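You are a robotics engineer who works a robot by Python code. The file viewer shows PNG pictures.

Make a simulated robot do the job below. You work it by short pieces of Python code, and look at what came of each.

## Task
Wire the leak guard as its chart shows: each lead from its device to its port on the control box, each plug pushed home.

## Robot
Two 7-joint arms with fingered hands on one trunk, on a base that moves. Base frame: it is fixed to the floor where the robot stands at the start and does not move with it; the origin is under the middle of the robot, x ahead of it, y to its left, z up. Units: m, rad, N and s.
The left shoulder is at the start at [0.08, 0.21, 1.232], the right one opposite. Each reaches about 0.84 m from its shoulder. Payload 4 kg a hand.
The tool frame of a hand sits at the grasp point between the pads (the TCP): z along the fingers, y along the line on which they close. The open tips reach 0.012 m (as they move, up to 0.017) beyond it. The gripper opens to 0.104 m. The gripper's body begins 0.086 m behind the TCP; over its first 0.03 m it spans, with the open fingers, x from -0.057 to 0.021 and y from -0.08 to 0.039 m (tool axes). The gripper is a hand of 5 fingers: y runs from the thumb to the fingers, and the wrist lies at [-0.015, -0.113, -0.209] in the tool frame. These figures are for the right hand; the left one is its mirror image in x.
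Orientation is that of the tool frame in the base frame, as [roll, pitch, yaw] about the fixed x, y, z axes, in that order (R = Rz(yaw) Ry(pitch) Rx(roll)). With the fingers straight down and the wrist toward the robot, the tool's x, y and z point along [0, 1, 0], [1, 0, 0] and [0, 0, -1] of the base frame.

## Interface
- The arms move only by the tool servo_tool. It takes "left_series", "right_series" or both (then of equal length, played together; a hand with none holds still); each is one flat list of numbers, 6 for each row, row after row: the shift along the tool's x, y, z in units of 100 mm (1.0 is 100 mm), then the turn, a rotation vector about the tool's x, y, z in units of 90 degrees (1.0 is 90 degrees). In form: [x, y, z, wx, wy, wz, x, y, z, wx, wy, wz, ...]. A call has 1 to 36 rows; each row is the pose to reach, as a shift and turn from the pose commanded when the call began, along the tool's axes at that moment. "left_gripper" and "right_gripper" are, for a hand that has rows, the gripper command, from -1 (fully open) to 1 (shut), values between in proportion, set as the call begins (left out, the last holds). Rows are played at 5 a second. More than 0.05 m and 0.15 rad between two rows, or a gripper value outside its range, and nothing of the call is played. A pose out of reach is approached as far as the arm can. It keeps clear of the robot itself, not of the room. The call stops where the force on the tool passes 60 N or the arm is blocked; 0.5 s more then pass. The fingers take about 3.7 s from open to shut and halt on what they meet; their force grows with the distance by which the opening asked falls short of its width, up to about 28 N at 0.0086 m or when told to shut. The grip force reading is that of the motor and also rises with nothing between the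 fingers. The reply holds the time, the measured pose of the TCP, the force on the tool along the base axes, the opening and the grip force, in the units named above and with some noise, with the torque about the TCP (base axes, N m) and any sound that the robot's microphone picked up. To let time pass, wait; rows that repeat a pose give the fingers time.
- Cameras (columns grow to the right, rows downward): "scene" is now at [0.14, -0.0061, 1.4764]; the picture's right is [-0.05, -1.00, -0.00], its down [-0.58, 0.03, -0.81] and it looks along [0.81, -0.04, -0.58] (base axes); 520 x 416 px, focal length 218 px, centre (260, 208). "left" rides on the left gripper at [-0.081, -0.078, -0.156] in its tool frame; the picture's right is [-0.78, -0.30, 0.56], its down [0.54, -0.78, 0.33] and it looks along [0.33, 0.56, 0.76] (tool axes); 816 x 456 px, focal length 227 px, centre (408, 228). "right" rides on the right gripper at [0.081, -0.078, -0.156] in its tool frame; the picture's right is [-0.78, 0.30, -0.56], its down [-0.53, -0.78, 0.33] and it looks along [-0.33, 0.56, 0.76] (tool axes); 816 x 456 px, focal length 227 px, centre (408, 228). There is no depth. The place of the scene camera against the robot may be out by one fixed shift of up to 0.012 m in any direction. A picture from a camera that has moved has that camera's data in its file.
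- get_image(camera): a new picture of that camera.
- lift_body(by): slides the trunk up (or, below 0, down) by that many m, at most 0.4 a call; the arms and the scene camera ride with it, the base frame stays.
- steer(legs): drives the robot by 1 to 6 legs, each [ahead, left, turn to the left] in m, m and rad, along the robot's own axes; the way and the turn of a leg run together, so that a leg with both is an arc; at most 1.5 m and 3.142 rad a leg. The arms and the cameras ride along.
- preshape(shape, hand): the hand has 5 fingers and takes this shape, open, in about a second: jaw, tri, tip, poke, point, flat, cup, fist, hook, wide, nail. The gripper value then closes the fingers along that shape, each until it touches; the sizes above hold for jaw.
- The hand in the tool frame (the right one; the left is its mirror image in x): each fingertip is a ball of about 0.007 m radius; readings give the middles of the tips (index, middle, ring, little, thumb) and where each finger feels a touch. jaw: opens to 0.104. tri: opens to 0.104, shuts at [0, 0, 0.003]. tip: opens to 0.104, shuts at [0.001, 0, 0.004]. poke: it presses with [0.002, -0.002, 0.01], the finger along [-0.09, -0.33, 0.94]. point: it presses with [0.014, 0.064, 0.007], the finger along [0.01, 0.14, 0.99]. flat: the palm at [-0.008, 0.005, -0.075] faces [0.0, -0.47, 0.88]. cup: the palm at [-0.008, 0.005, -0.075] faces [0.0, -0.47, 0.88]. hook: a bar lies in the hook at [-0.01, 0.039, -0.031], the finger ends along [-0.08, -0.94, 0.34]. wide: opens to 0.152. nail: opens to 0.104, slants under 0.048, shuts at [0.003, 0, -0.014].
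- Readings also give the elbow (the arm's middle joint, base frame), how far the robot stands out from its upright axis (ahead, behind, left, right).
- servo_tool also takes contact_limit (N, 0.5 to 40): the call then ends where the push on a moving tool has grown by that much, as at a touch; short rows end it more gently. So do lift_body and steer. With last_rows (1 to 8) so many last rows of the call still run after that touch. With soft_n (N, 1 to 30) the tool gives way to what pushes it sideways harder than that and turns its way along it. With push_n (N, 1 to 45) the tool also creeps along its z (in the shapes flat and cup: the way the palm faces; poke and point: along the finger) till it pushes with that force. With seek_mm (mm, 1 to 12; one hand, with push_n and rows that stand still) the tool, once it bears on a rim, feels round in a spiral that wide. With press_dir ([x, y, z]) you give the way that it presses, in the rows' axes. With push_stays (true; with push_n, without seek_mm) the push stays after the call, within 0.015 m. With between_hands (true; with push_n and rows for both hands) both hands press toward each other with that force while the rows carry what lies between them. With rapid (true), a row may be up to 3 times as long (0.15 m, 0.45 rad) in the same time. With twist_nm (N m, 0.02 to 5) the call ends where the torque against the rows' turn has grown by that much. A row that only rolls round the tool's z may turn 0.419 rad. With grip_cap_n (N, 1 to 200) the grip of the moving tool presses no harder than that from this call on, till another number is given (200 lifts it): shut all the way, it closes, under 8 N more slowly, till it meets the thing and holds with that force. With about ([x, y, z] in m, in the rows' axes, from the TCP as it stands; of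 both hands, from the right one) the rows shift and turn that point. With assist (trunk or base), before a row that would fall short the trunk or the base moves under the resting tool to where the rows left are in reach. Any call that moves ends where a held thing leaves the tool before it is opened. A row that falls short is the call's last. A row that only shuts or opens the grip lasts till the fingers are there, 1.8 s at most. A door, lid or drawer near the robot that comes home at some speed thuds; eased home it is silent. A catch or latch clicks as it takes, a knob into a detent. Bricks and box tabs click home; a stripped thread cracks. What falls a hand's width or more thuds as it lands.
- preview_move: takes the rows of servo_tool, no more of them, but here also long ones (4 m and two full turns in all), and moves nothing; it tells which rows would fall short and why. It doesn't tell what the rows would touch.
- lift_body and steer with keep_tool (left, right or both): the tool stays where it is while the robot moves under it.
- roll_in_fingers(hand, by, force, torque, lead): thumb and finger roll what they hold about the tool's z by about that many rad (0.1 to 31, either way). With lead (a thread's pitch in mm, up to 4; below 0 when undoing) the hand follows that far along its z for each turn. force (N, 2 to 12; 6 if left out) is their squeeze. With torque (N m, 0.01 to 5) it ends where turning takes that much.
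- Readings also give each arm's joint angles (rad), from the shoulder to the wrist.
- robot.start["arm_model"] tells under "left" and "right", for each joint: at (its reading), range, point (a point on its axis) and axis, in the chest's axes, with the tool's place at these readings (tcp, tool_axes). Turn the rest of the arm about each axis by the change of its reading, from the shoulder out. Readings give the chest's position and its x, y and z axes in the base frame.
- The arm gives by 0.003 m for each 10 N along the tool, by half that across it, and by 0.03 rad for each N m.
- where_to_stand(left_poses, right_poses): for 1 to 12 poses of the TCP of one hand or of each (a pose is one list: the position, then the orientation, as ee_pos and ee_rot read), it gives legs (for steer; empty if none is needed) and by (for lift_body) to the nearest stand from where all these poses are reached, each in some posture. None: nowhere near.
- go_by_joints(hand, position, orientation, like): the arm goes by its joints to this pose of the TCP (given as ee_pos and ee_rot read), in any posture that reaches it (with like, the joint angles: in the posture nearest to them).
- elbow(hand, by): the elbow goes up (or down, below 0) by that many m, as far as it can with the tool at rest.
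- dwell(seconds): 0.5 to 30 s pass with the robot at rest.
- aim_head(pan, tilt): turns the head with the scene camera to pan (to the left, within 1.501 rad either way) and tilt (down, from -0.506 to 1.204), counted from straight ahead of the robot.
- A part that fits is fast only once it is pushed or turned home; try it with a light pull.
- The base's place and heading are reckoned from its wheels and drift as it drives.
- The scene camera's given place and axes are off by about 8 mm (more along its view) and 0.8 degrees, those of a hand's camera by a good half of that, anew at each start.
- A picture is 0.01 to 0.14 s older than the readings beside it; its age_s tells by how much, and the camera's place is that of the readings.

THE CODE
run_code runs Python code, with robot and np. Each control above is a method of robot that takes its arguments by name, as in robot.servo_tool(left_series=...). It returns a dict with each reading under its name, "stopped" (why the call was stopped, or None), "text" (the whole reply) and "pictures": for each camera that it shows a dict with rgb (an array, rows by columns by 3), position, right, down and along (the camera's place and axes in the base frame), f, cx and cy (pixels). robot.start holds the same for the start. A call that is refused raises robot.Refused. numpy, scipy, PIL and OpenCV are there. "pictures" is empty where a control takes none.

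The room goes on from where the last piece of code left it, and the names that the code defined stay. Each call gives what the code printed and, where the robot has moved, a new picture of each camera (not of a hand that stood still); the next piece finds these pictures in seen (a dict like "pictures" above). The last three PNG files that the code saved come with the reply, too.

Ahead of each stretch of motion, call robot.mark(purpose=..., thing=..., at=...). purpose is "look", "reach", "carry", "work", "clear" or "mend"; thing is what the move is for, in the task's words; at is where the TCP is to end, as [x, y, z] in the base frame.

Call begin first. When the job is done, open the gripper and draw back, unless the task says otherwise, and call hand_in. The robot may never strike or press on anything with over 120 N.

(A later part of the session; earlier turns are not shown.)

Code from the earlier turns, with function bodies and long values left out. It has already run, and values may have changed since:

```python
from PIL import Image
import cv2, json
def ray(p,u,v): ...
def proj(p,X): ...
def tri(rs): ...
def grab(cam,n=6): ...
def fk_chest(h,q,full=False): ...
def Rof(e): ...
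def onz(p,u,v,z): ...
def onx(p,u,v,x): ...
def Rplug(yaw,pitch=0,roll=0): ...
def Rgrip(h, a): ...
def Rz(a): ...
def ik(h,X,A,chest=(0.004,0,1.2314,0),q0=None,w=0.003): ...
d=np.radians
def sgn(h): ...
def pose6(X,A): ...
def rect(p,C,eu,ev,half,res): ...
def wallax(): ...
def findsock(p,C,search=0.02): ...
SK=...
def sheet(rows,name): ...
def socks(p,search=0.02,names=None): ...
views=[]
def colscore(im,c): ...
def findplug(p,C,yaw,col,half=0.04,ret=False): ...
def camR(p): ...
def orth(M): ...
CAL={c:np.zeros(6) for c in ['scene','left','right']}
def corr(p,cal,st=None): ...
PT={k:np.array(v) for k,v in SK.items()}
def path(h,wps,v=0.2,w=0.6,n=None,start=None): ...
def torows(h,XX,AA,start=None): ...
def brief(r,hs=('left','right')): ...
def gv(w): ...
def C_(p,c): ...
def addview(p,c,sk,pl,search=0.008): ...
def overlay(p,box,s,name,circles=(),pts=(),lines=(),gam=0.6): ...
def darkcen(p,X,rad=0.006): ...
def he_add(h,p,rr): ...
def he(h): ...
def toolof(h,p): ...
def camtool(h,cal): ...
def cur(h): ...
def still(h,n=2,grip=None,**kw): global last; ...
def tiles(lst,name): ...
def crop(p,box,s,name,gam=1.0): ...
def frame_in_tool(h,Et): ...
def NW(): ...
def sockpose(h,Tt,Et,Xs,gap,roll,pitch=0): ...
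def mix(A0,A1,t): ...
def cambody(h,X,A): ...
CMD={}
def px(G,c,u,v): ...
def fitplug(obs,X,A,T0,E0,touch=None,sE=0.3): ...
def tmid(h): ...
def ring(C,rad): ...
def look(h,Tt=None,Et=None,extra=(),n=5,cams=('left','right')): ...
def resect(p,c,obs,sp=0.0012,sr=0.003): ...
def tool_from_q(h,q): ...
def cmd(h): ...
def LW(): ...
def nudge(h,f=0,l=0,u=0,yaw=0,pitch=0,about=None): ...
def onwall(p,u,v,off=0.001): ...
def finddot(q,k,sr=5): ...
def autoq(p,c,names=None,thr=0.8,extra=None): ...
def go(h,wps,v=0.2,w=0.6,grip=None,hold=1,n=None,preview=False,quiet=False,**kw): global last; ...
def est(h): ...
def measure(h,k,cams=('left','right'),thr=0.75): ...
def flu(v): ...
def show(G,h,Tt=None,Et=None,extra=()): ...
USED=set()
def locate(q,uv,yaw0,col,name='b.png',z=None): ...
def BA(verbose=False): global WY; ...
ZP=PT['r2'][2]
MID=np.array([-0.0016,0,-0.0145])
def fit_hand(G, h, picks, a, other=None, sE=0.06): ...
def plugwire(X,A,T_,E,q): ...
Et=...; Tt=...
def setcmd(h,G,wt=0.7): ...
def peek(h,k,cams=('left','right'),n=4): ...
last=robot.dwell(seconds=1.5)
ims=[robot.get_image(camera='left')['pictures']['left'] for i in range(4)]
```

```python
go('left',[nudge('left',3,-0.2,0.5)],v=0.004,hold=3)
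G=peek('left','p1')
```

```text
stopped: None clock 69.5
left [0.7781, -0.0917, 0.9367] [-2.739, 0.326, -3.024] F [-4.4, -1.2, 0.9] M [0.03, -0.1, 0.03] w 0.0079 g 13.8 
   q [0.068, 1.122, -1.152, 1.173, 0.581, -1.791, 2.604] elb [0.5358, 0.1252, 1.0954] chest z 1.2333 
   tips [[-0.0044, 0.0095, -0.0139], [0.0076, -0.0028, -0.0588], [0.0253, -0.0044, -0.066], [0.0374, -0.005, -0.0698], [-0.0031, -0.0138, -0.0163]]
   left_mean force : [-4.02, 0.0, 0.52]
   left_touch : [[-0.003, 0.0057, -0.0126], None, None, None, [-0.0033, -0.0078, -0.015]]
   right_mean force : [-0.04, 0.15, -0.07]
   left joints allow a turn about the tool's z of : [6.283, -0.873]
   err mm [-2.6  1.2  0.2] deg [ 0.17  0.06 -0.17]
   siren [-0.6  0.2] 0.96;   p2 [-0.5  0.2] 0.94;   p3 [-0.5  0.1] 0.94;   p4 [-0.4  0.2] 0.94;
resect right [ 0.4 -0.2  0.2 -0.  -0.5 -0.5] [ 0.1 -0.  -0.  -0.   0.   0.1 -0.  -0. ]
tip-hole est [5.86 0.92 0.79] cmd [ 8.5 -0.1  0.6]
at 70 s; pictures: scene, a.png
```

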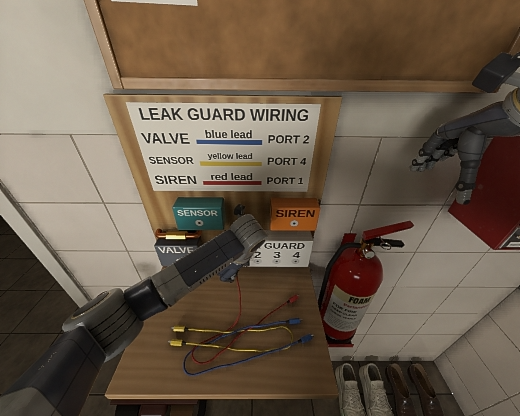

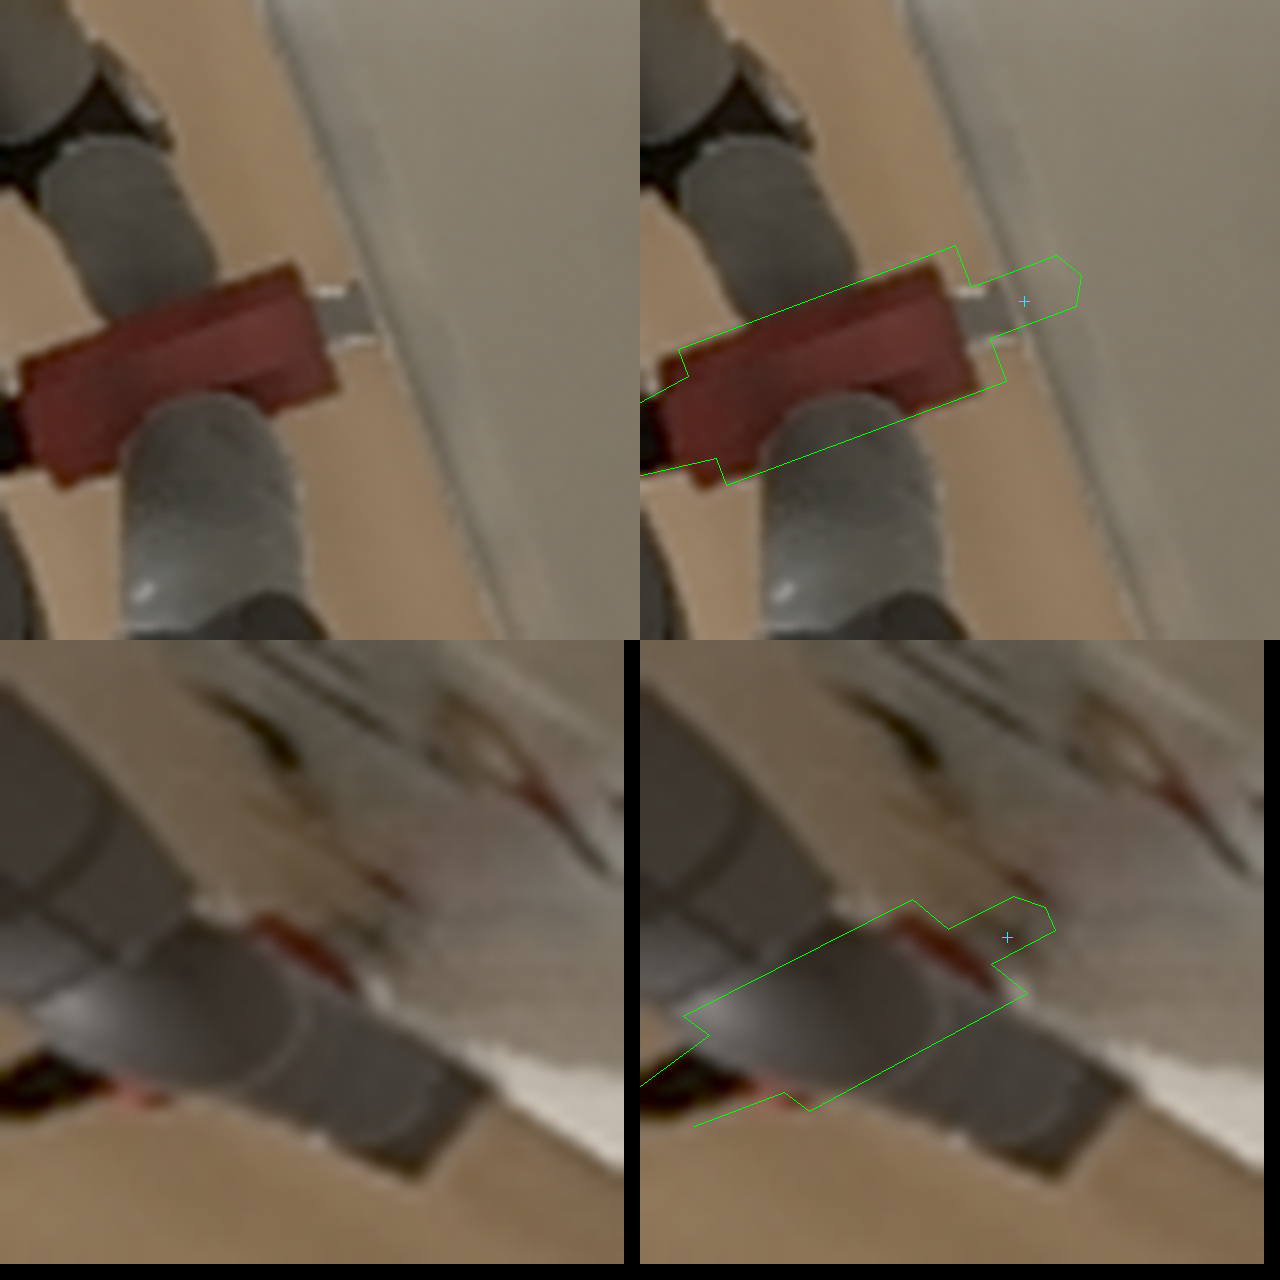

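```python
go('left',[nudge('left',4,0,0.3)],v=0.005,hold=3)
G=peek('left','p1')
```

```text
stopped: None clock 71.6
left [0.781, -0.0934, 0.9368] [-2.739, 0.326, -3.024] F [-8.3, 2.1, 0.5] M [-0.04, -0.1, 0.07] w 0.008 g 13.7 
   q [0.061, 1.126, -1.148, 1.154, 0.581, -1.782, 2.597] elb [0.5325, 0.1252, 1.0987] chest z 1.233 
   tips [[-0.0044, 0.0095, -0.0139], [0.0076, -0.0028, -0.0588], [0.0253, -0.0044, -0.066], [0.0374, -0.005, -0.0698], [-0.0031, -0.0138, -0.0163]]
   left_mean force : [-8.05, 1.08, 0.46]
   left_touch : [[-0.0035, 0.0062, -0.0139], None, None, None, [-0.0023, -0.0078, -0.0151]]
   right_mean force : [0.19, 0.16, -0.29]
   left joints allow a turn about the tool's z of : [6.283, -0.873]
   err mm [-3.9  0.3 -0.3] deg [ 0.18  0.04 -0.12]
   siren [-0.8  0.1] 0.96;   p2 [-0.4  0.2] 0.95;   p3 [-0.5  0. ] 0.95;   p4 [-0.4  0.1] 0.95;
resect right [ 0.3 -0.5  0.3  0.4 -0.2 -0.6] [ 0.1 -0.  -0.1 -0.1  0.   0.1 -0.  -0. ]
tip-hole est [ 8.6  -0.02  0.6 ] cmd [12.5 -0.1  0.9]
at 72 s; pictures: scene, a.png
```

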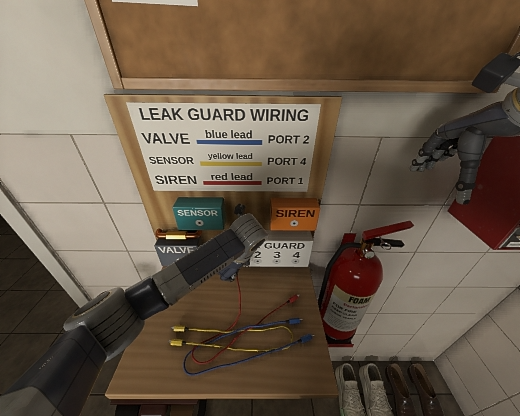

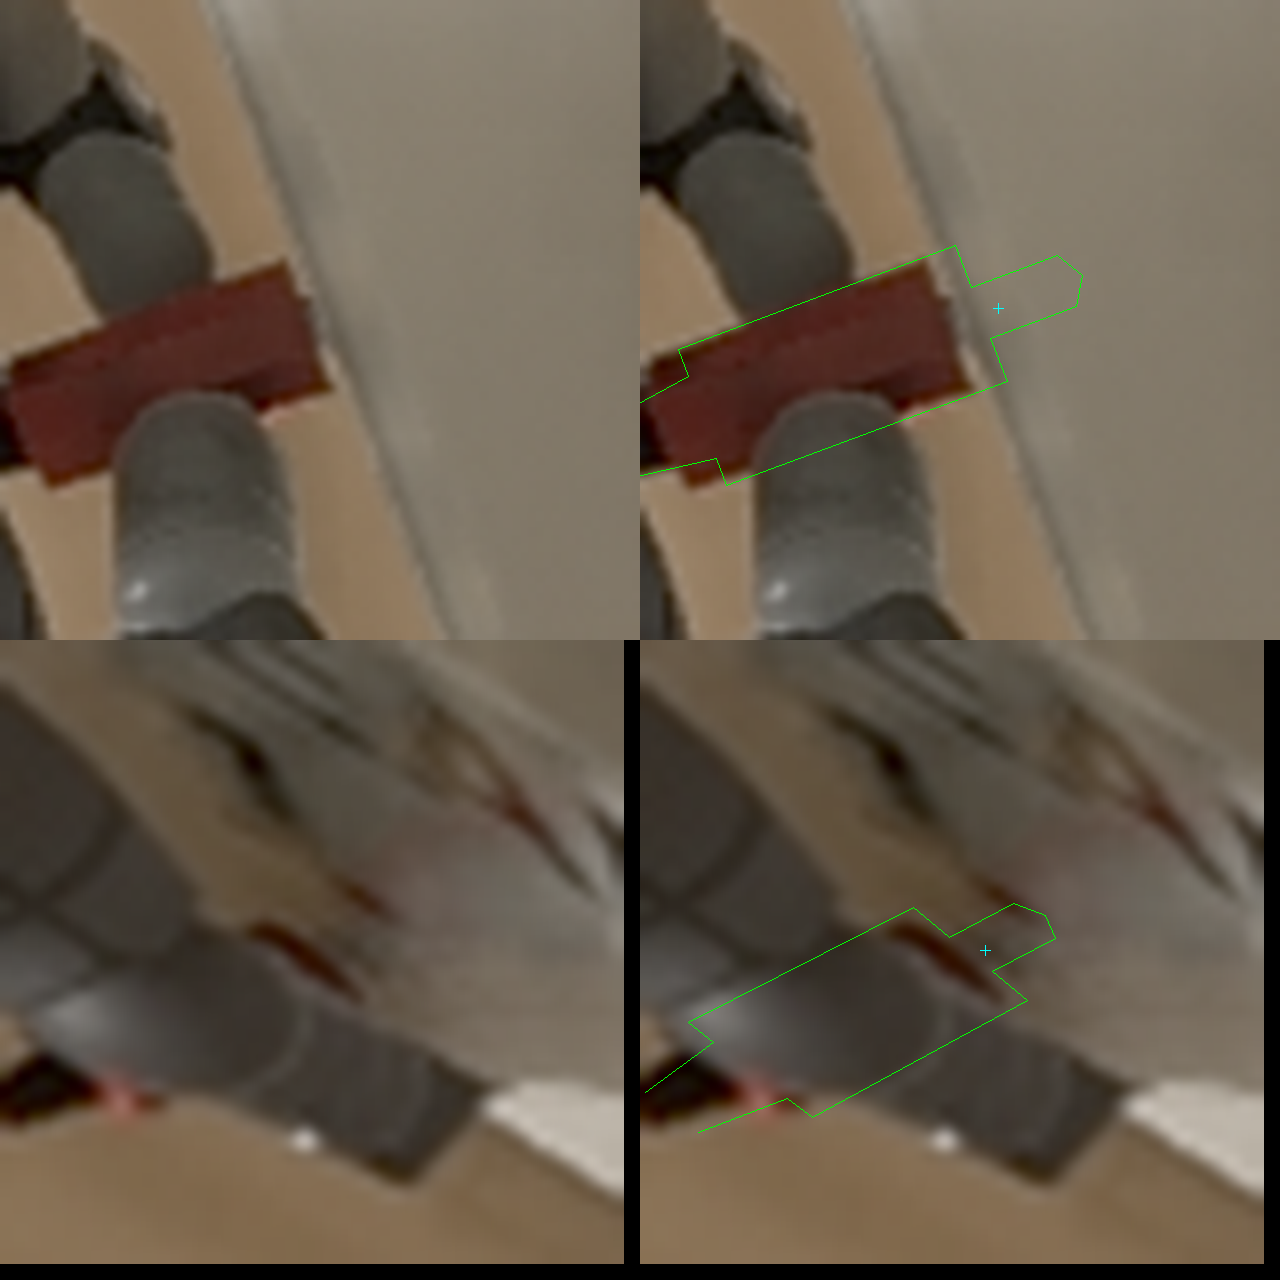

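```python
go('left',[nudge('left',4,0.3,0.3)],v=0.005,hold=3,grip=1.0,grip_cap_n=20)
G=peek('left','p1')
```

```text
stopped: None clock 73.7
left [0.7841, -0.0926, 0.9368] [-2.739, 0.322, -3.023] F [-13.3, 1.1, -1.0] M [0.01, -0.14, 0.09] w 0.0081 g 19.8 
   q [0.056, 1.131, -1.145, 1.138, 0.583, -1.777, 2.59] elb [0.5341, 0.1234, 1.0994] chest z 1.2333 
   tips [[-0.0023, 0.0104, -0.0135], [0.0076, -0.0028, -0.0588], [0.0253, -0.0044, -0.066], [0.0374, -0.005, -0.0698], [-0.0011, -0.0125, -0.0158]]
   left_mean force : [-12.63, 1.14, -0.03]
   left_touch : [[-0.0037, 0.0055, -0.0133], None, None, None, [-0.0019, -0.0082, -0.0141]]
   right_mean force : [-0.26, -0.04, -0.08]
   left joints allow a turn about the tool's z of : [6.283, -0.873]
   err mm [-4.3  0.9 -0.4] deg [ 0.18  0.19 -0.12]
   siren [-0.8  0.1] 0.96;   p2 [-0.6  0.1] 0.94;   p3 [-0.6  0. ] 0.95;   p4 [-0.4  0.1] 0.94;
resect right [ 0.4 -0.3  0.1 -0.2 -0.3 -0.7] [ 0.1 -0.1 -0.  -0.   0.1  0.1 -0.1 -0. ]
tip-hole est [12.25  0.89  0.75] cmd [16.5  0.2  1.2]
at 74 s; pictures: scene, a.png
```

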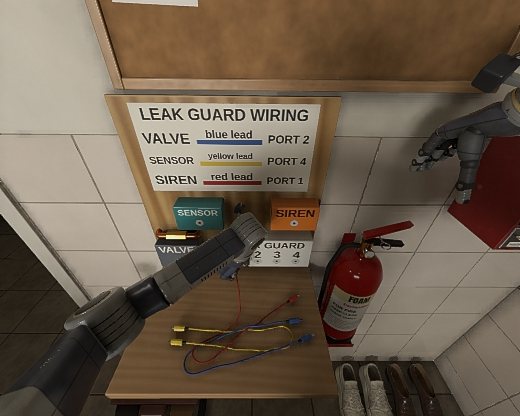

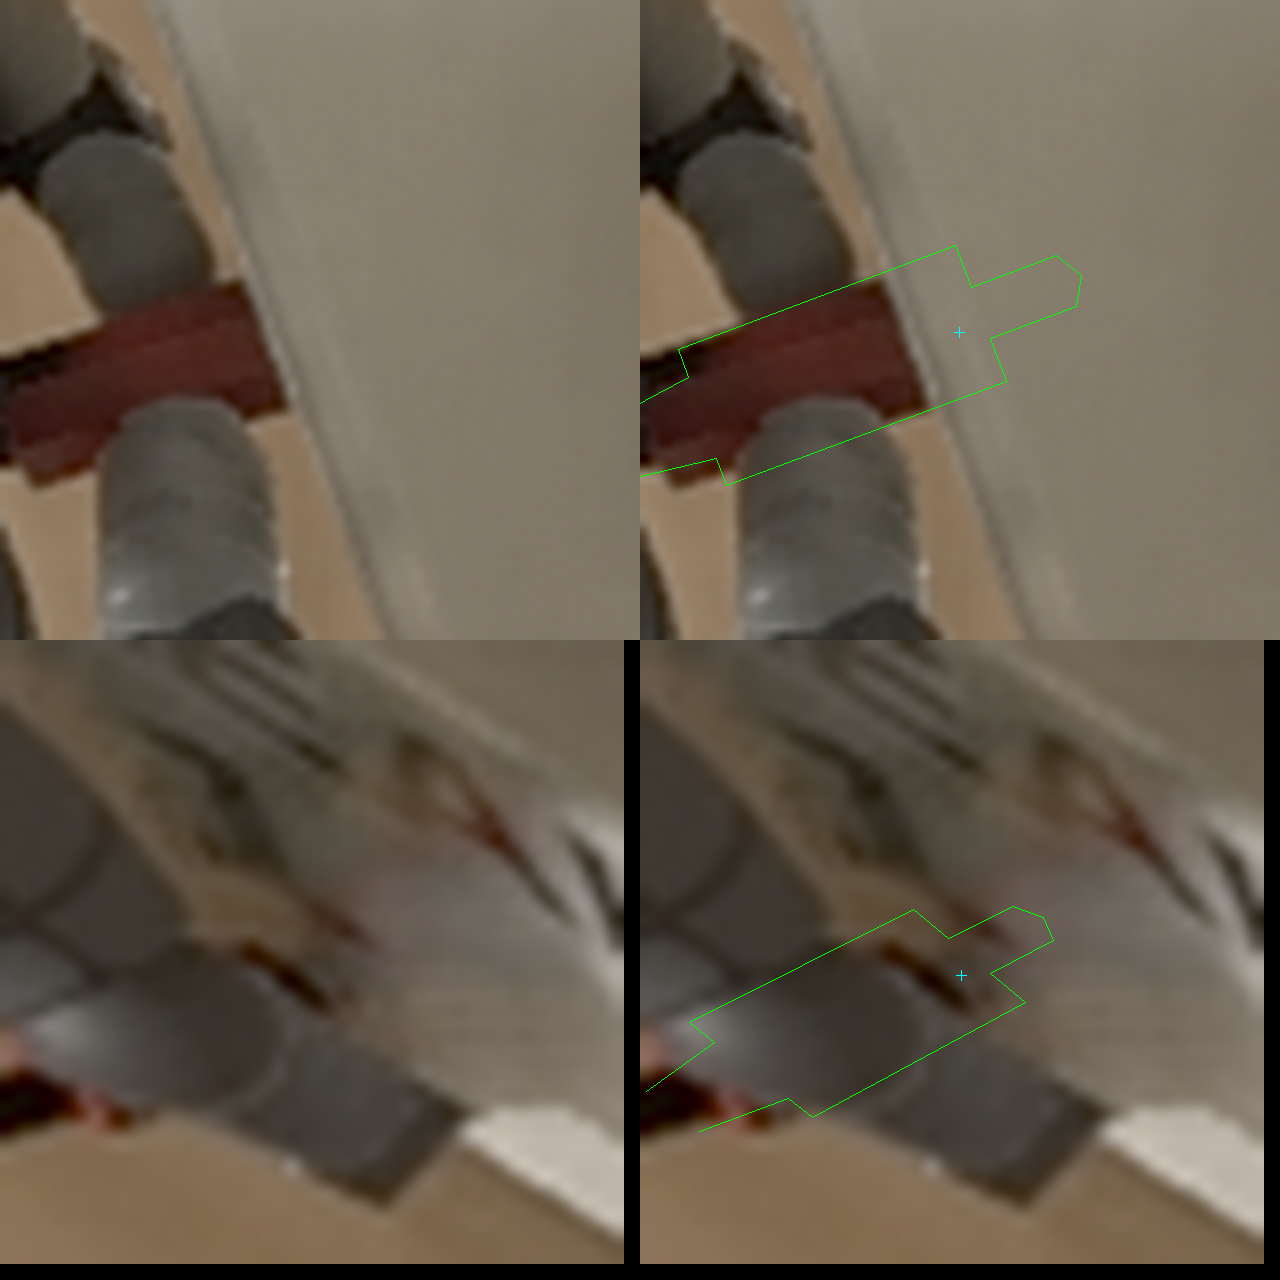

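```python
Gprev=G
go('left',[nudge('left',3,0.3,0.2)],v=0.005,hold=3,grip=1.0,grip_cap_n=25)
G=peek('left','p1')
tiles([(Gprev['right'],(110,120,162,165),12),(G['right'],(110,120,162,165),12),(Gprev['left'],(365,230,445,300),8),(G['left'],(365,230,445,300),8)],'a.png')
```

```text
stopped: None clock 75.6
left [0.7853, -0.094, 0.9369] [-2.739, 0.322, -3.025] F [-12.0, 0.3, -2.3] M [-0.02, -0.2, 0.09] w 0.0076 g 25.0 
   q [0.051, 1.134, -1.141, 1.122, 0.583, -1.768, 2.581] elb [0.536, 0.119, 1.1003] chest z 1.2333 
   tips [[-0.004, 0.0097, -0.0142], [0.0076, -0.0028, -0.0588], [0.0253, -0.0044, -0.066], [0.0374, -0.005, -0.0698], [-0.0018, -0.0132, -0.015]]
   left_mean force : [-12.92, 0.34, -2.55]
   left_touch : [[-0.0041, 0.0057, -0.0124], None, None, None, [-0.003, -0.0078, -0.0135]]
   right_mean force : [-0.28, 0.02, 0.25]
   left joints allow a turn about the tool's z of : [6.283, -0.873]
   heard : snap
   err mm [-5.3 -0.4 -1.3] deg [ 0.16  0.22 -0.2 ]
   siren [-0.8  0. ] 0.96;   p2 [-0.5  0.1] 0.94;   p3 [-0.5  0. ] 0.95;   p4 [-0.4  0. ] 0.94;
resect right [ 0.3 -0.5  0.1  0.2 -0.1 -0.8] [ 0.1 -0.  -0.1 -0.1  0.   0.  -0.1  0. ]
tip-hole est [14.24 -0.23 -0.03] cmd [19.5  0.5  1.4]
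at 76 s; pictures: scene, left, a.png
```

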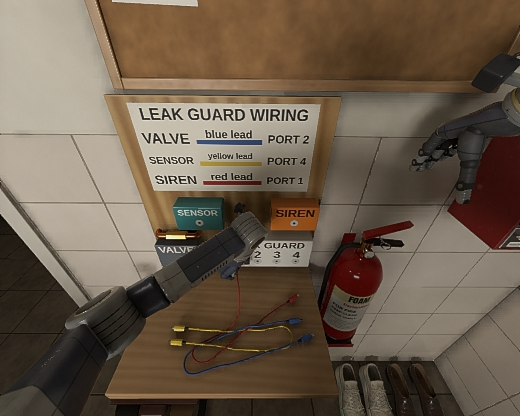

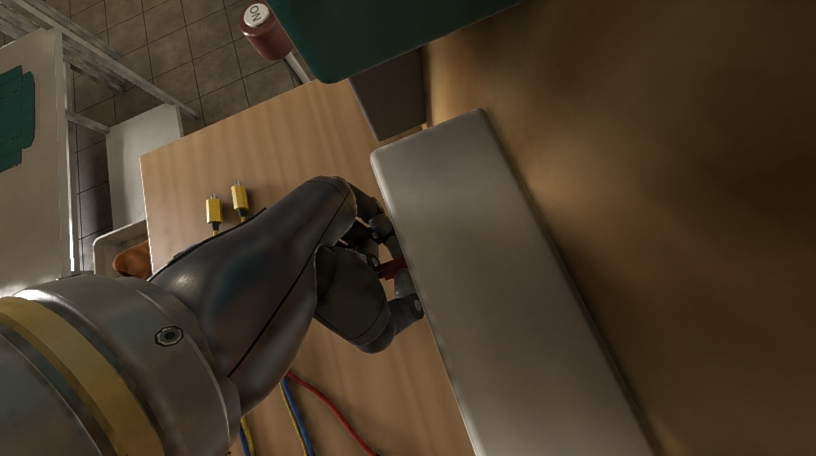

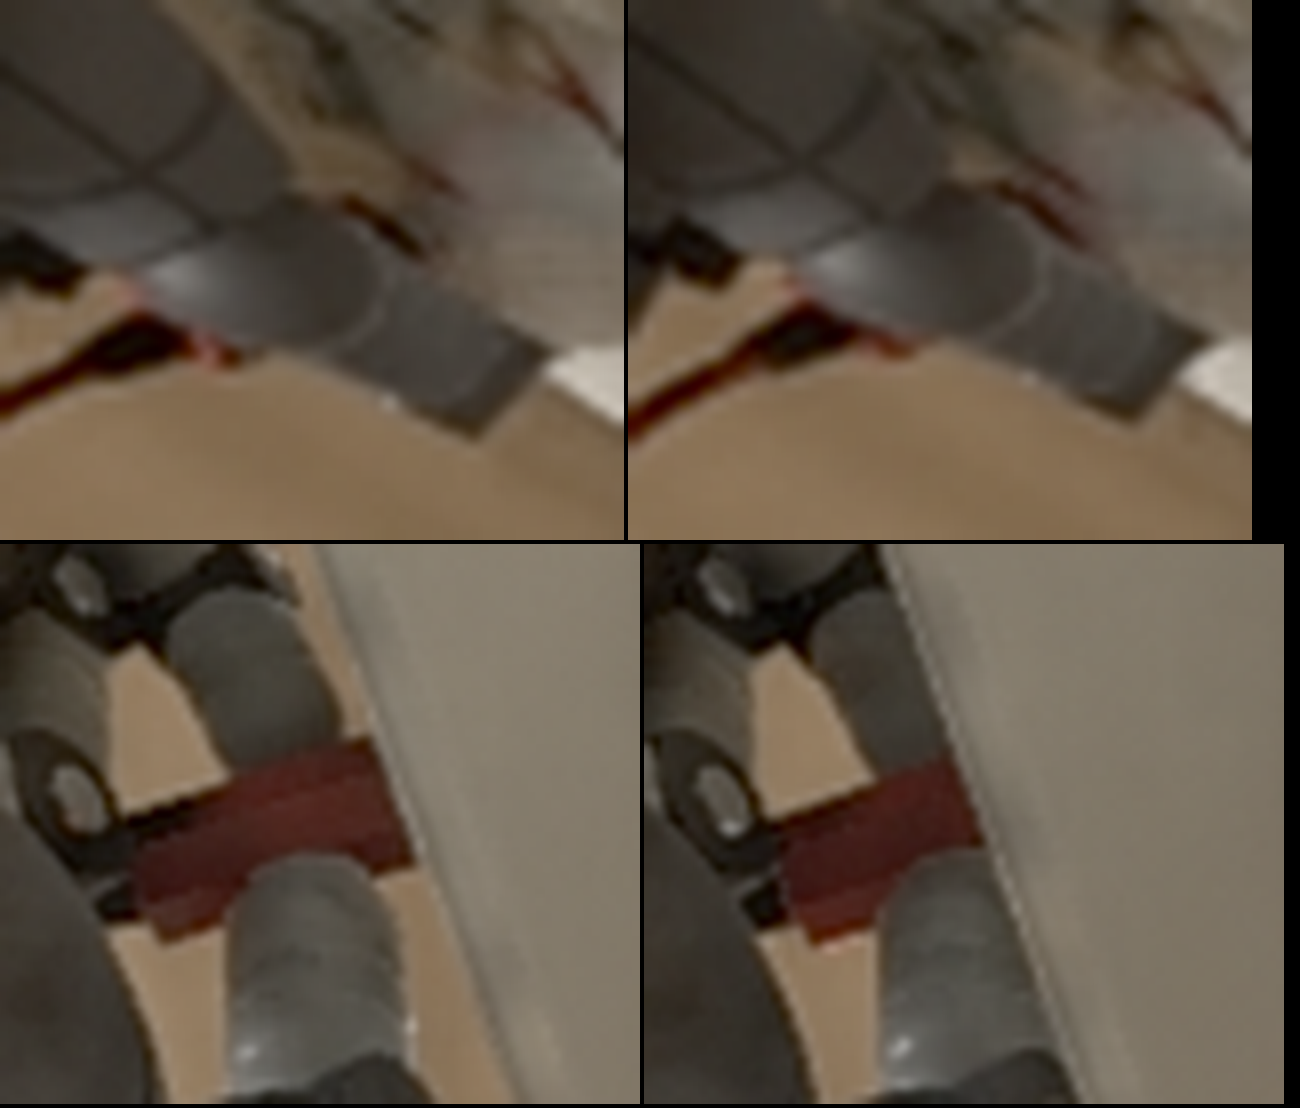

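```python
Gprev=G
go('left',[nudge('left',-12,0,-1.0)],v=0.012,hold=3)
G=peek('left','p1')
tiles([(Gprev['right'],(110,120,162,165),12),(G['right'],(110,120,162,165),12),(Gprev['left'],(365,230,445,300),8),(G['left'],(365,230,445,300),8)],'a.png')
```

```text
stopped: None clock 77.9
left [0.7829, -0.0935, 0.9353] [-2.736, 0.324, -3.027] F [7.0, -5.0, -1.2] M [0.07, 0.11, -0.11] w 0.0061 g 25.0 
   q [0.066, 1.121, -1.141, 1.168, 0.571, -1.785, 2.595] elb [0.536, 0.125, 1.0945] chest z 1.2333 
   tips [[-0.0041, 0.0084, -0.0142], [0.0076, -0.0028, -0.0588], [0.0253, -0.0044, -0.066], [0.0374, -0.005, -0.0698], [-0.0051, -0.0128, -0.0154]]
   left_mean force : [8.1, -3.36, -0.7]
   left_touch : [[-0.0056, 0.0058, -0.0113], None, None, None, [-0.0042, -0.0085, -0.0132]]
   right_mean force : [0.12, 0.11, 0.09]
   left joints allow a turn about the tool's z of : [6.283, -0.873]
   err mm [ 3.  -0.7 -0.8] deg [ 0.07  0.05 -0.33]
   siren [-0.5 -0.5] 0.96;   p2 [-0.5 -0.5] 0.94;   p3 [-0.5 -0.5] 0.95;   p4 [-0.2 -0.4] 0.94;
resect right [ 0.  -0.3 -0.1 -0.9  0.6 -0.4] [ 0.  -0.  -0.   0.   0.1  0.1 -0.1 -0. ]
tip-hole est [10.61 -0.24 -0.37] cmd [7.5 0.5 0.4]
at 78 s; pictures: scene, left, a.png
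```

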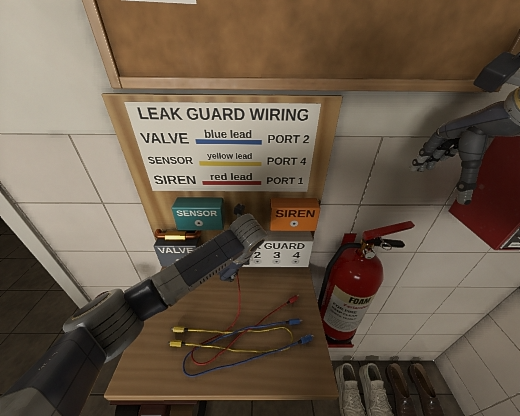

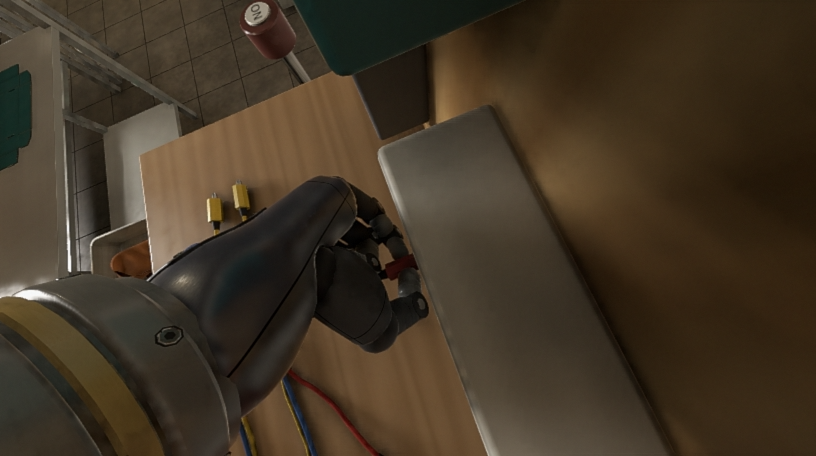

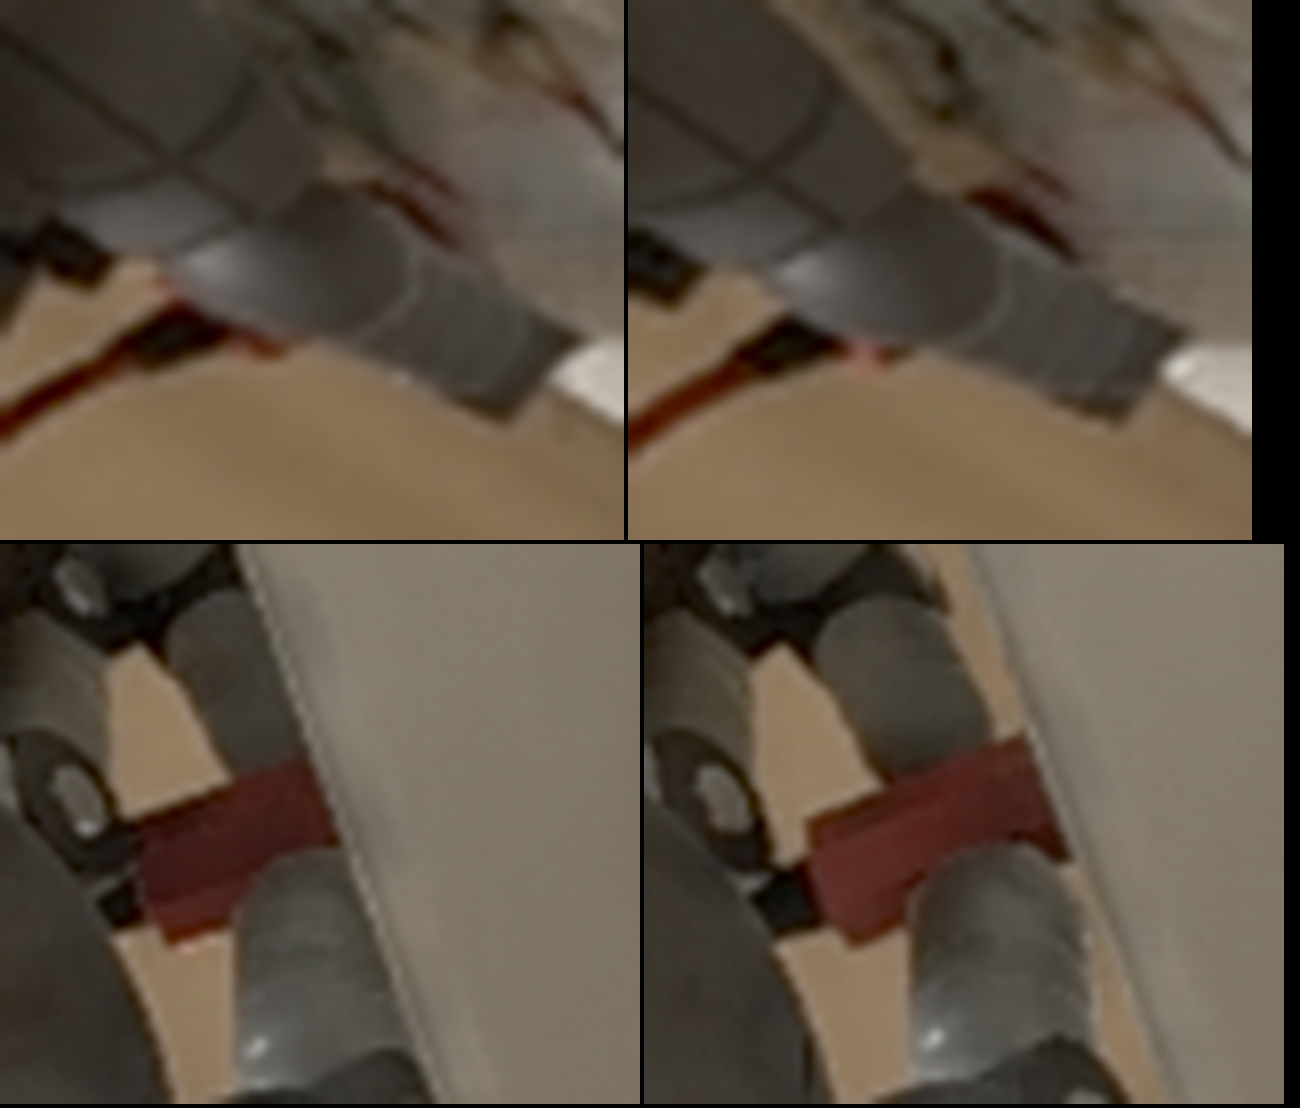

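```python
go('left',[nudge('left',7,-0.5,-0.3)],v=0.012,hold=1,quiet=True); print(last['left_force'],last.get('heard'))
X,A=cmd('left'); Xb=X-A[:,2]*0.035-NW()*0.025
robot.mark(purpose="clear",thing="red lead's plug in port 1",at=Xb.tolist())
go('left',[nudge('left',-2.5)],n=2,hold=2,grip=gv(0.026))
TILT=d(28); A1=Rplug(d(-91))@Rgrip('left',TILT); Xh=PT['b1']-A1@MID+[0,0.012,0.04]
robot.mark(purpose="reach",thing="blue lead's plug",at=(PT['b1']-A1@MID).tolist())
go('left',[(Xb,A),([0.69,-0.17,0.975],mix(A,A1,0.55)),(Xh,A1)],v=0.12,w=0.55,hold=2)
G={c:grab(c,4) for c in ['left','right']}
USED={'p1'}
for c in G: autoq(G[c],c,[k for k in SK if k not in USED],0.8)
Xt,At=tool_from_q('left',G['left']['q']); G['left']['tool']=(Xt,At); print(Xt-cmd('left')[0])
def topview(q,C,yaw,half=0.07,res=0.0002,name='b.png',marks=()):
    e1=np.array([np.cos(yaw),np.sin(yaw),0]); e2=np.array([np.sin(yaw),-np.cos(yaw),0]); im,us,vs=rect(q,C,e1,e2,half,res)
    t=np.ascontiguousarray((255*(np.clip(im,0,255)/255)**0.6).astype(np.uint8)); f=lambda a,b:(int(round((a-us[0])/res)),int(round((b-vs[0])/res)))
    cv2.rectangle(t,f(-0.014,-0.007),f(0.014,0.007),(0,255,0),1); cv2.line(t,f(0.014,0),f(0.024,0),(0,255,0),1)
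    if name: sheet([[t]],name)
    return t
topview(G['left']['q'],PT['b1'],d(-91))
u=proj(G['left']['q'],PT['p1']).astype(int)
tiles([(G['right'],(110,120,162,165),12),(G['left'],(u[0]-26,u[1]-15,u[0]+26,u[1]+30),12)],'a.png')
```

```text
err mm [-2.5  0.8  0.2] deg [ 0.17  0.27 -0.21]
[-5.3, -0.9, -0.5] None
stopped: None clock 80.5
left [0.7835, -0.0934, 0.935] [-2.737, 0.322, -3.024] F [0.6, -0.4, -0.4] M [0.0, -0.01, -0.03] w 0.0267 g 0.0 
   q [0.058, 1.122, -1.136, 1.15, 0.569, -1.782, 2.59] elb [0.5342, 0.1214, 1.0948] chest z 1.2328 
   tips [[-0.0024, 0.0194, -0.014], [0.0078, -0.0042, -0.0494], [0.0249, -0.0066, -0.0592], [0.0363, -0.0076, -0.0629], [-0.0033, -0.0211, -0.0149]]
   left_mean force : [-0.49, -0.07, -0.09]
   right_mean force : [0.26, -0.07, -0.06]
   left joints allow a turn about the tool's z of : [6.283, -0.873]
   err mm [-0.8  0.5 -0.5] deg [ 0.1   0.11 -0.15]
stopped: None clock 85.6
left [0.633, -0.235, 0.9147] [-3.137, 0.486, 1.558] F [-0.1, -0.5, 0.1] M [-0.01, -0.03, 0.05] w 0.0263 g 0.0 
   q [0.274, 1.072, -1.695, 1.744, 0.374, -1.115, 1.829] elb [0.5176, 0.1789, 1.0894] chest z 1.2325 
   tips [[-0.0024, 0.0194, -0.014], [0.0076, -0.0046, -0.0486], [0.0255, -0.0071, -0.0551], [0.0361, -0.0083, -0.0617], [-0.0033, -0.0211, -0.0149]]
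   left_mean force : [0.11, -0.01, 0.07]
   right_mean force : [-0.12, -0.14, -0.01]
   left joints allow a turn about the tool's z of : [5.236, -2.094]
   err mm [-0.7  0.9  0. ] deg [0.1  0.29 0.05]
   valve [-1.9 -1.2] 0.96;   p2 [-0.6 -1.2] 0.99;   p3 [-0.2 -1.1] 0.98;   p4 [ 0. -1.] 0.99;
resect left [ 0.   0.2 -0.8 -1.1  1.2  0.7] [ 0.  -0.   0.1  0.1 -0.   0.  -0.1 -0.1]
   siren [-0.9 -0.1] 0.95;   p2 [-0.9 -0.1] 0.94;   p3 [-0.8 -0.1] 0.86;   p4 [-0.9 -0.1] 0.93;
resect right [ 0.2 -0.4  0.2 -1.1 -0.6 -0.4] [ 0.  -0.  -0.  -0.  -0.1  0.   0.1  0.1]
[-0.0009  0.0015 -0.0005]
at 86 s; pictures: scene, left, b.png, a.png
```

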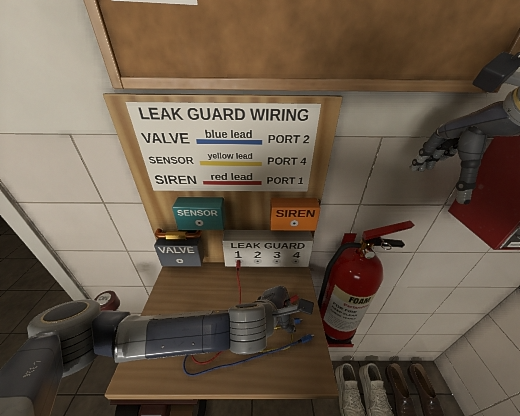

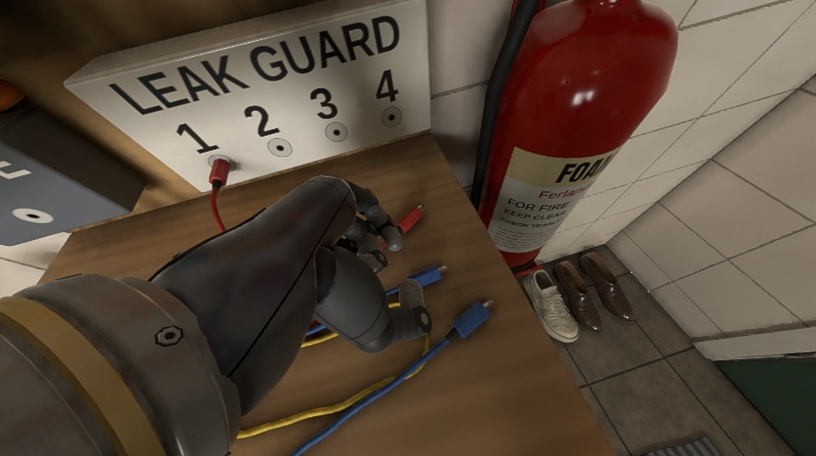

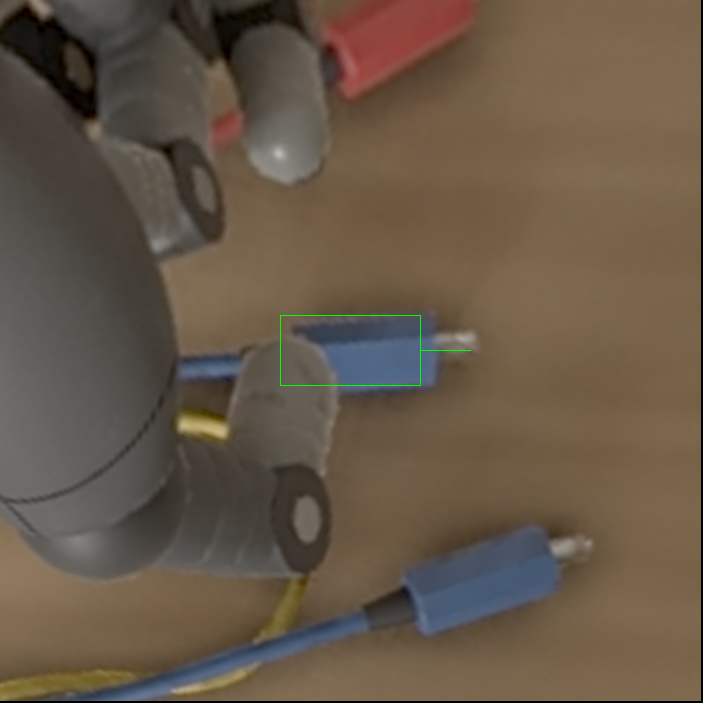

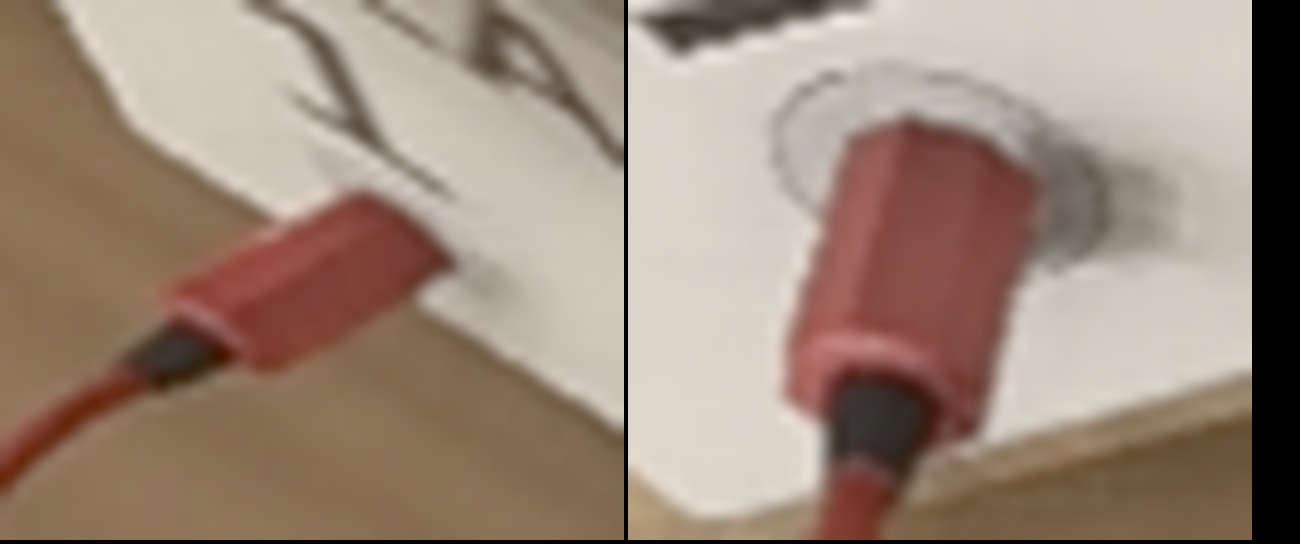

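```python
def seatcheck(G,k,name='c.png',cams=None):
    ims=[]
    for c in (cams or G):
        q=G[c].get('q') or C_(G[c],c); Cc=PT[k]-NW()*0.015; u=proj(q,Cc).astype(int); hw=int(max(12,0.035*227/((Cc-q['position'])@q['along']))); s=max(1,320//hw)
        ims.append(overlay(q,(u[0]-hw,u[1]-hw,u[0]+hw,u[1]+hw),s,'/tmp/t.bmp',lines=[ring(PT[k]-NW()*a,r_) for a,r_ in ((0,0.0067),(0.028,0.0067),(0.0375,0.0028))]))
    o=Image.new('RGB',(640*len(ims),640))
    for i,im in enumerate(ims): o.paste(im,(640*i,0))
    o.save(name)
seatcheck(G,'p1')
def pick(h,Pc,A1,mid,thing):
    Xg=np.array(Pc)-A1@mid
    robot.mark(purpose="reach",thing=thing,at=Xg.tolist())
    go(h,[(Xg+[0,0,0.012],A1),(Xg+[0,0,0.002],A1)],v=0.04,w=0.3,hold=0,quiet=True)
    dn=(A1.T@[0,0,-1.]).tolist(); Xc=cmd(h)[0].copy()
    still(h,4,push_n=3,press_dir=dn)
    X,A=est(h); print('mid at',X+A@mid); Xc[2]=X[2]-0.001; CMD[h]=(Xc,A1); return (X+A@mid)[2]
def shut(h):
    A1=cmd(h)[1]; still(h,4,grip=1.0,grip_cap_n=6,push_n=3,press_dir=(A1.T@[0,0,-1.]).tolist())
    X,A=est(h); Xc=(cmd(h)[0]+X)/2; Xc[2]=X[2]-0.001; CMD[h]=(Xc,A1)
setcmd('left',G)
MID=np.array([-0.003,-0.0005,-0.0145]); A1=Rplug(d(-86.5))@Rgrip('left',TILT)
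z=pick('left',[0.633,-0.244,ZP],A1,MID,"blue lead's plug")
if z<ZP+0.001: shut('left')
G=look('left',cams=('left',))
```

```text
err mm [ 1.   1.5 -0.1] deg [ 0.21 -0.4  -0.14]
stopped: None clock 88.5
left [0.6343, -0.2483, 0.8739] [3.134, 0.487, 1.624] F [-0.1, -0.1, 4.6] M [-0.01, 0.04, 0.02] w 0.0264 g 0.1 
   q [0.195, 0.983, -1.728, 1.635, 0.227, -1.119, 1.951] elb [0.5127, 0.1577, 1.0714] chest z 1.2343 
   tips [[-0.0024, 0.0194, -0.014], [0.0076, -0.0046, -0.0486], [0.0255, -0.0071, -0.0551], [0.0361, -0.0083, -0.0617], [-0.0033, -0.0211, -0.0149]]
   left_mean force : [-0.03, 0.02, 1.7]
   left_touch : [[0.002, 0.0156, -0.0078], None, None, None, [0.0013, -0.0228, -0.0067]]
   right_mean force : [-0.25, -0.06, 0.02]
   left joints allow a turn about the tool's z of : [6.283, -2.094]
mid at [ 0.6339 -0.2442  0.888 ]
stopped: None clock 90.5
left [0.634, -0.2481, 0.8738] [3.13, 0.485, 1.625] F [-0.3, -0.3, 3.1] M [0.01, -0.07, 0.01] w 0.0083 g 5.9 
   q [0.195, 0.981, -1.73, 1.635, 0.223, -1.122, 1.953] elb [0.5104, 0.1579, 1.0704] chest z 1.2342 
   tips [[-0.0029, 0.01, -0.0131], [0.0081, -0.0021, -0.0561], [0.0253, -0.0069, -0.0622], [0.036, -0.0066, -0.0687], [-0.0029, -0.0139, -0.0151]]
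   left_mean force : [-0.45, -0.27, 2.88]
   left_touch : [[-0.0023, 0.0075, -0.0121], None, None, None, [-0.0023, -0.0092, -0.0149]]
   right_mean force : [-0.21, 0.03, -0.12]
   left joints allow a turn about the tool's z of : [6.283, -2.094]
at 91 s; pictures: scene, left, c.png, a.png
```

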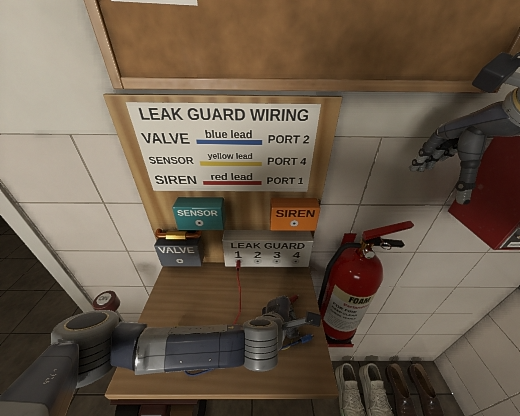

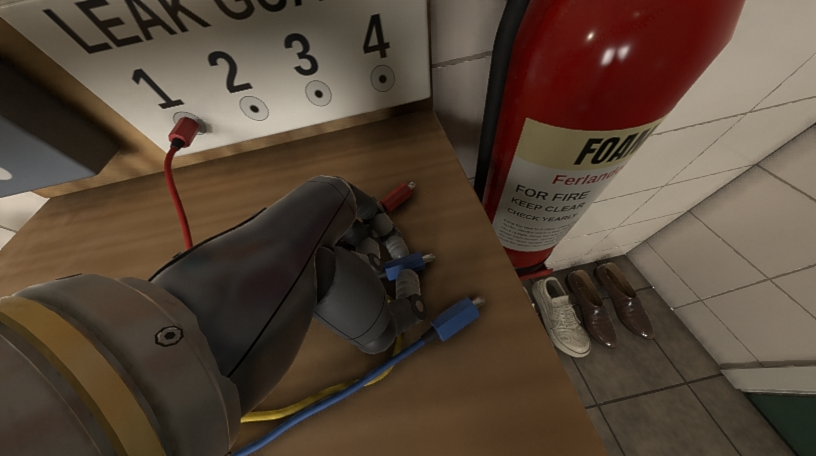

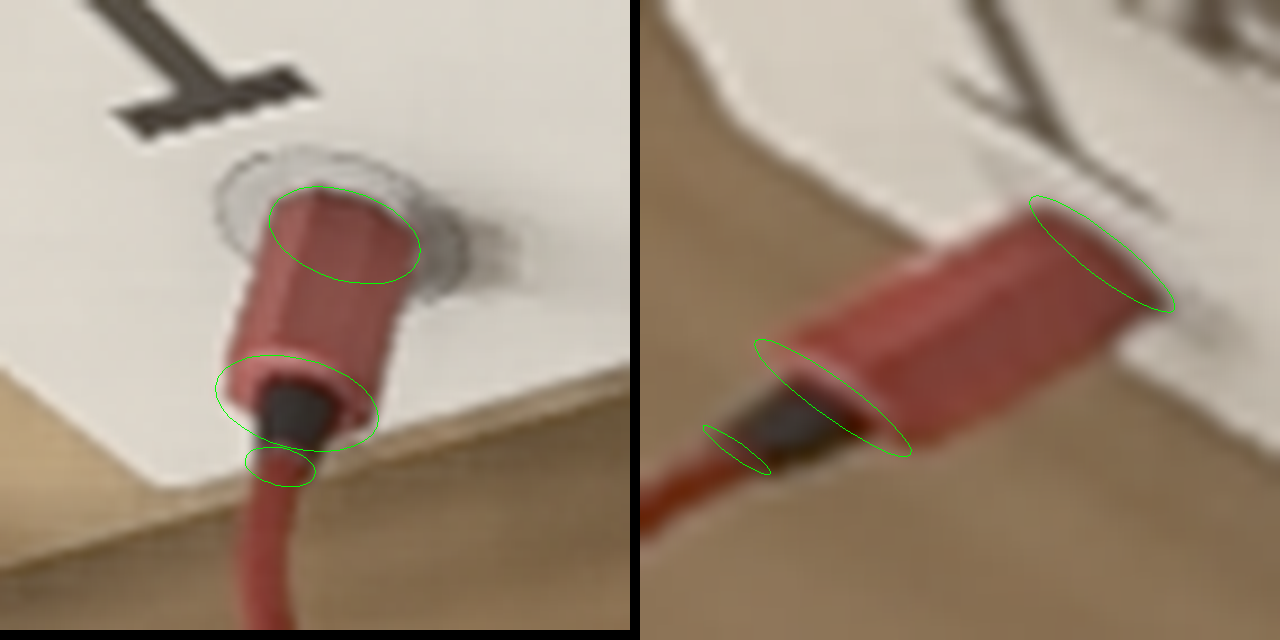

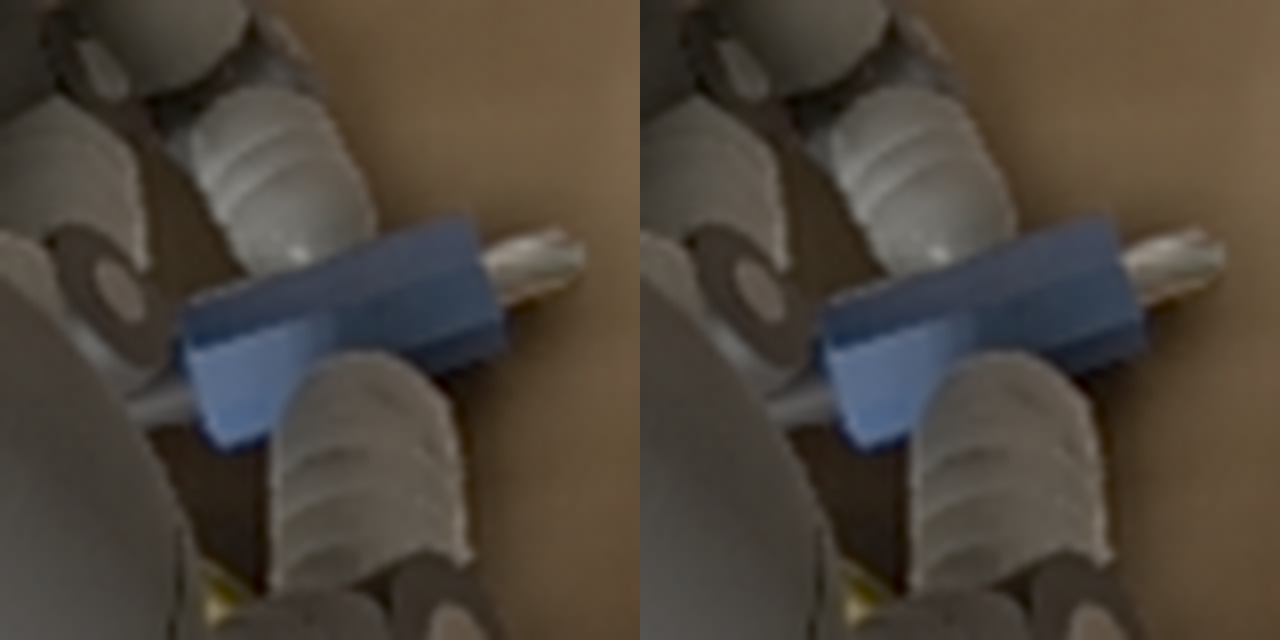

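```python
ct=camtool('left',CAL['left'])
im=crop(G['left'],(330,165,450,345),6,'a.png',0.5)
for x in (-0.008,-0.010,-0.012):
    print(x,'DIP',onx(ct,395,226,x),'PIP',onx(ct,382,203,x),'thumbIP',onx(ct,419,305,x-0.002))
q=views[6]['q']; print('siren bottom corners',onwall(q,421,66),onwall(q,662,96),'sensor br',onwall(q,257,46))
```

```text
-0.008 DIP [-0.008   0.0338 -0.0152] PIP [-0.008   0.0546 -0.0244] thumbIP [-0.01   -0.0343 -0.0223]
-0.01 DIP [-0.01    0.0307 -0.0191] PIP [-0.01    0.0509 -0.028 ] thumbIP [-0.012  -0.0355 -0.0261]
-0.012 DIP [-0.012   0.0276 -0.023 ] PIP [-0.012   0.0472 -0.0316] thumbIP [-0.014  -0.0367 -0.0299]
siren bottom corners [ 0.7937 -0.1869  1.0779] [ 0.7887 -0.313   1.078 ] sensor br [ 0.7992 -0.0515  1.0776]
at 91 s; pictures: a.png
```

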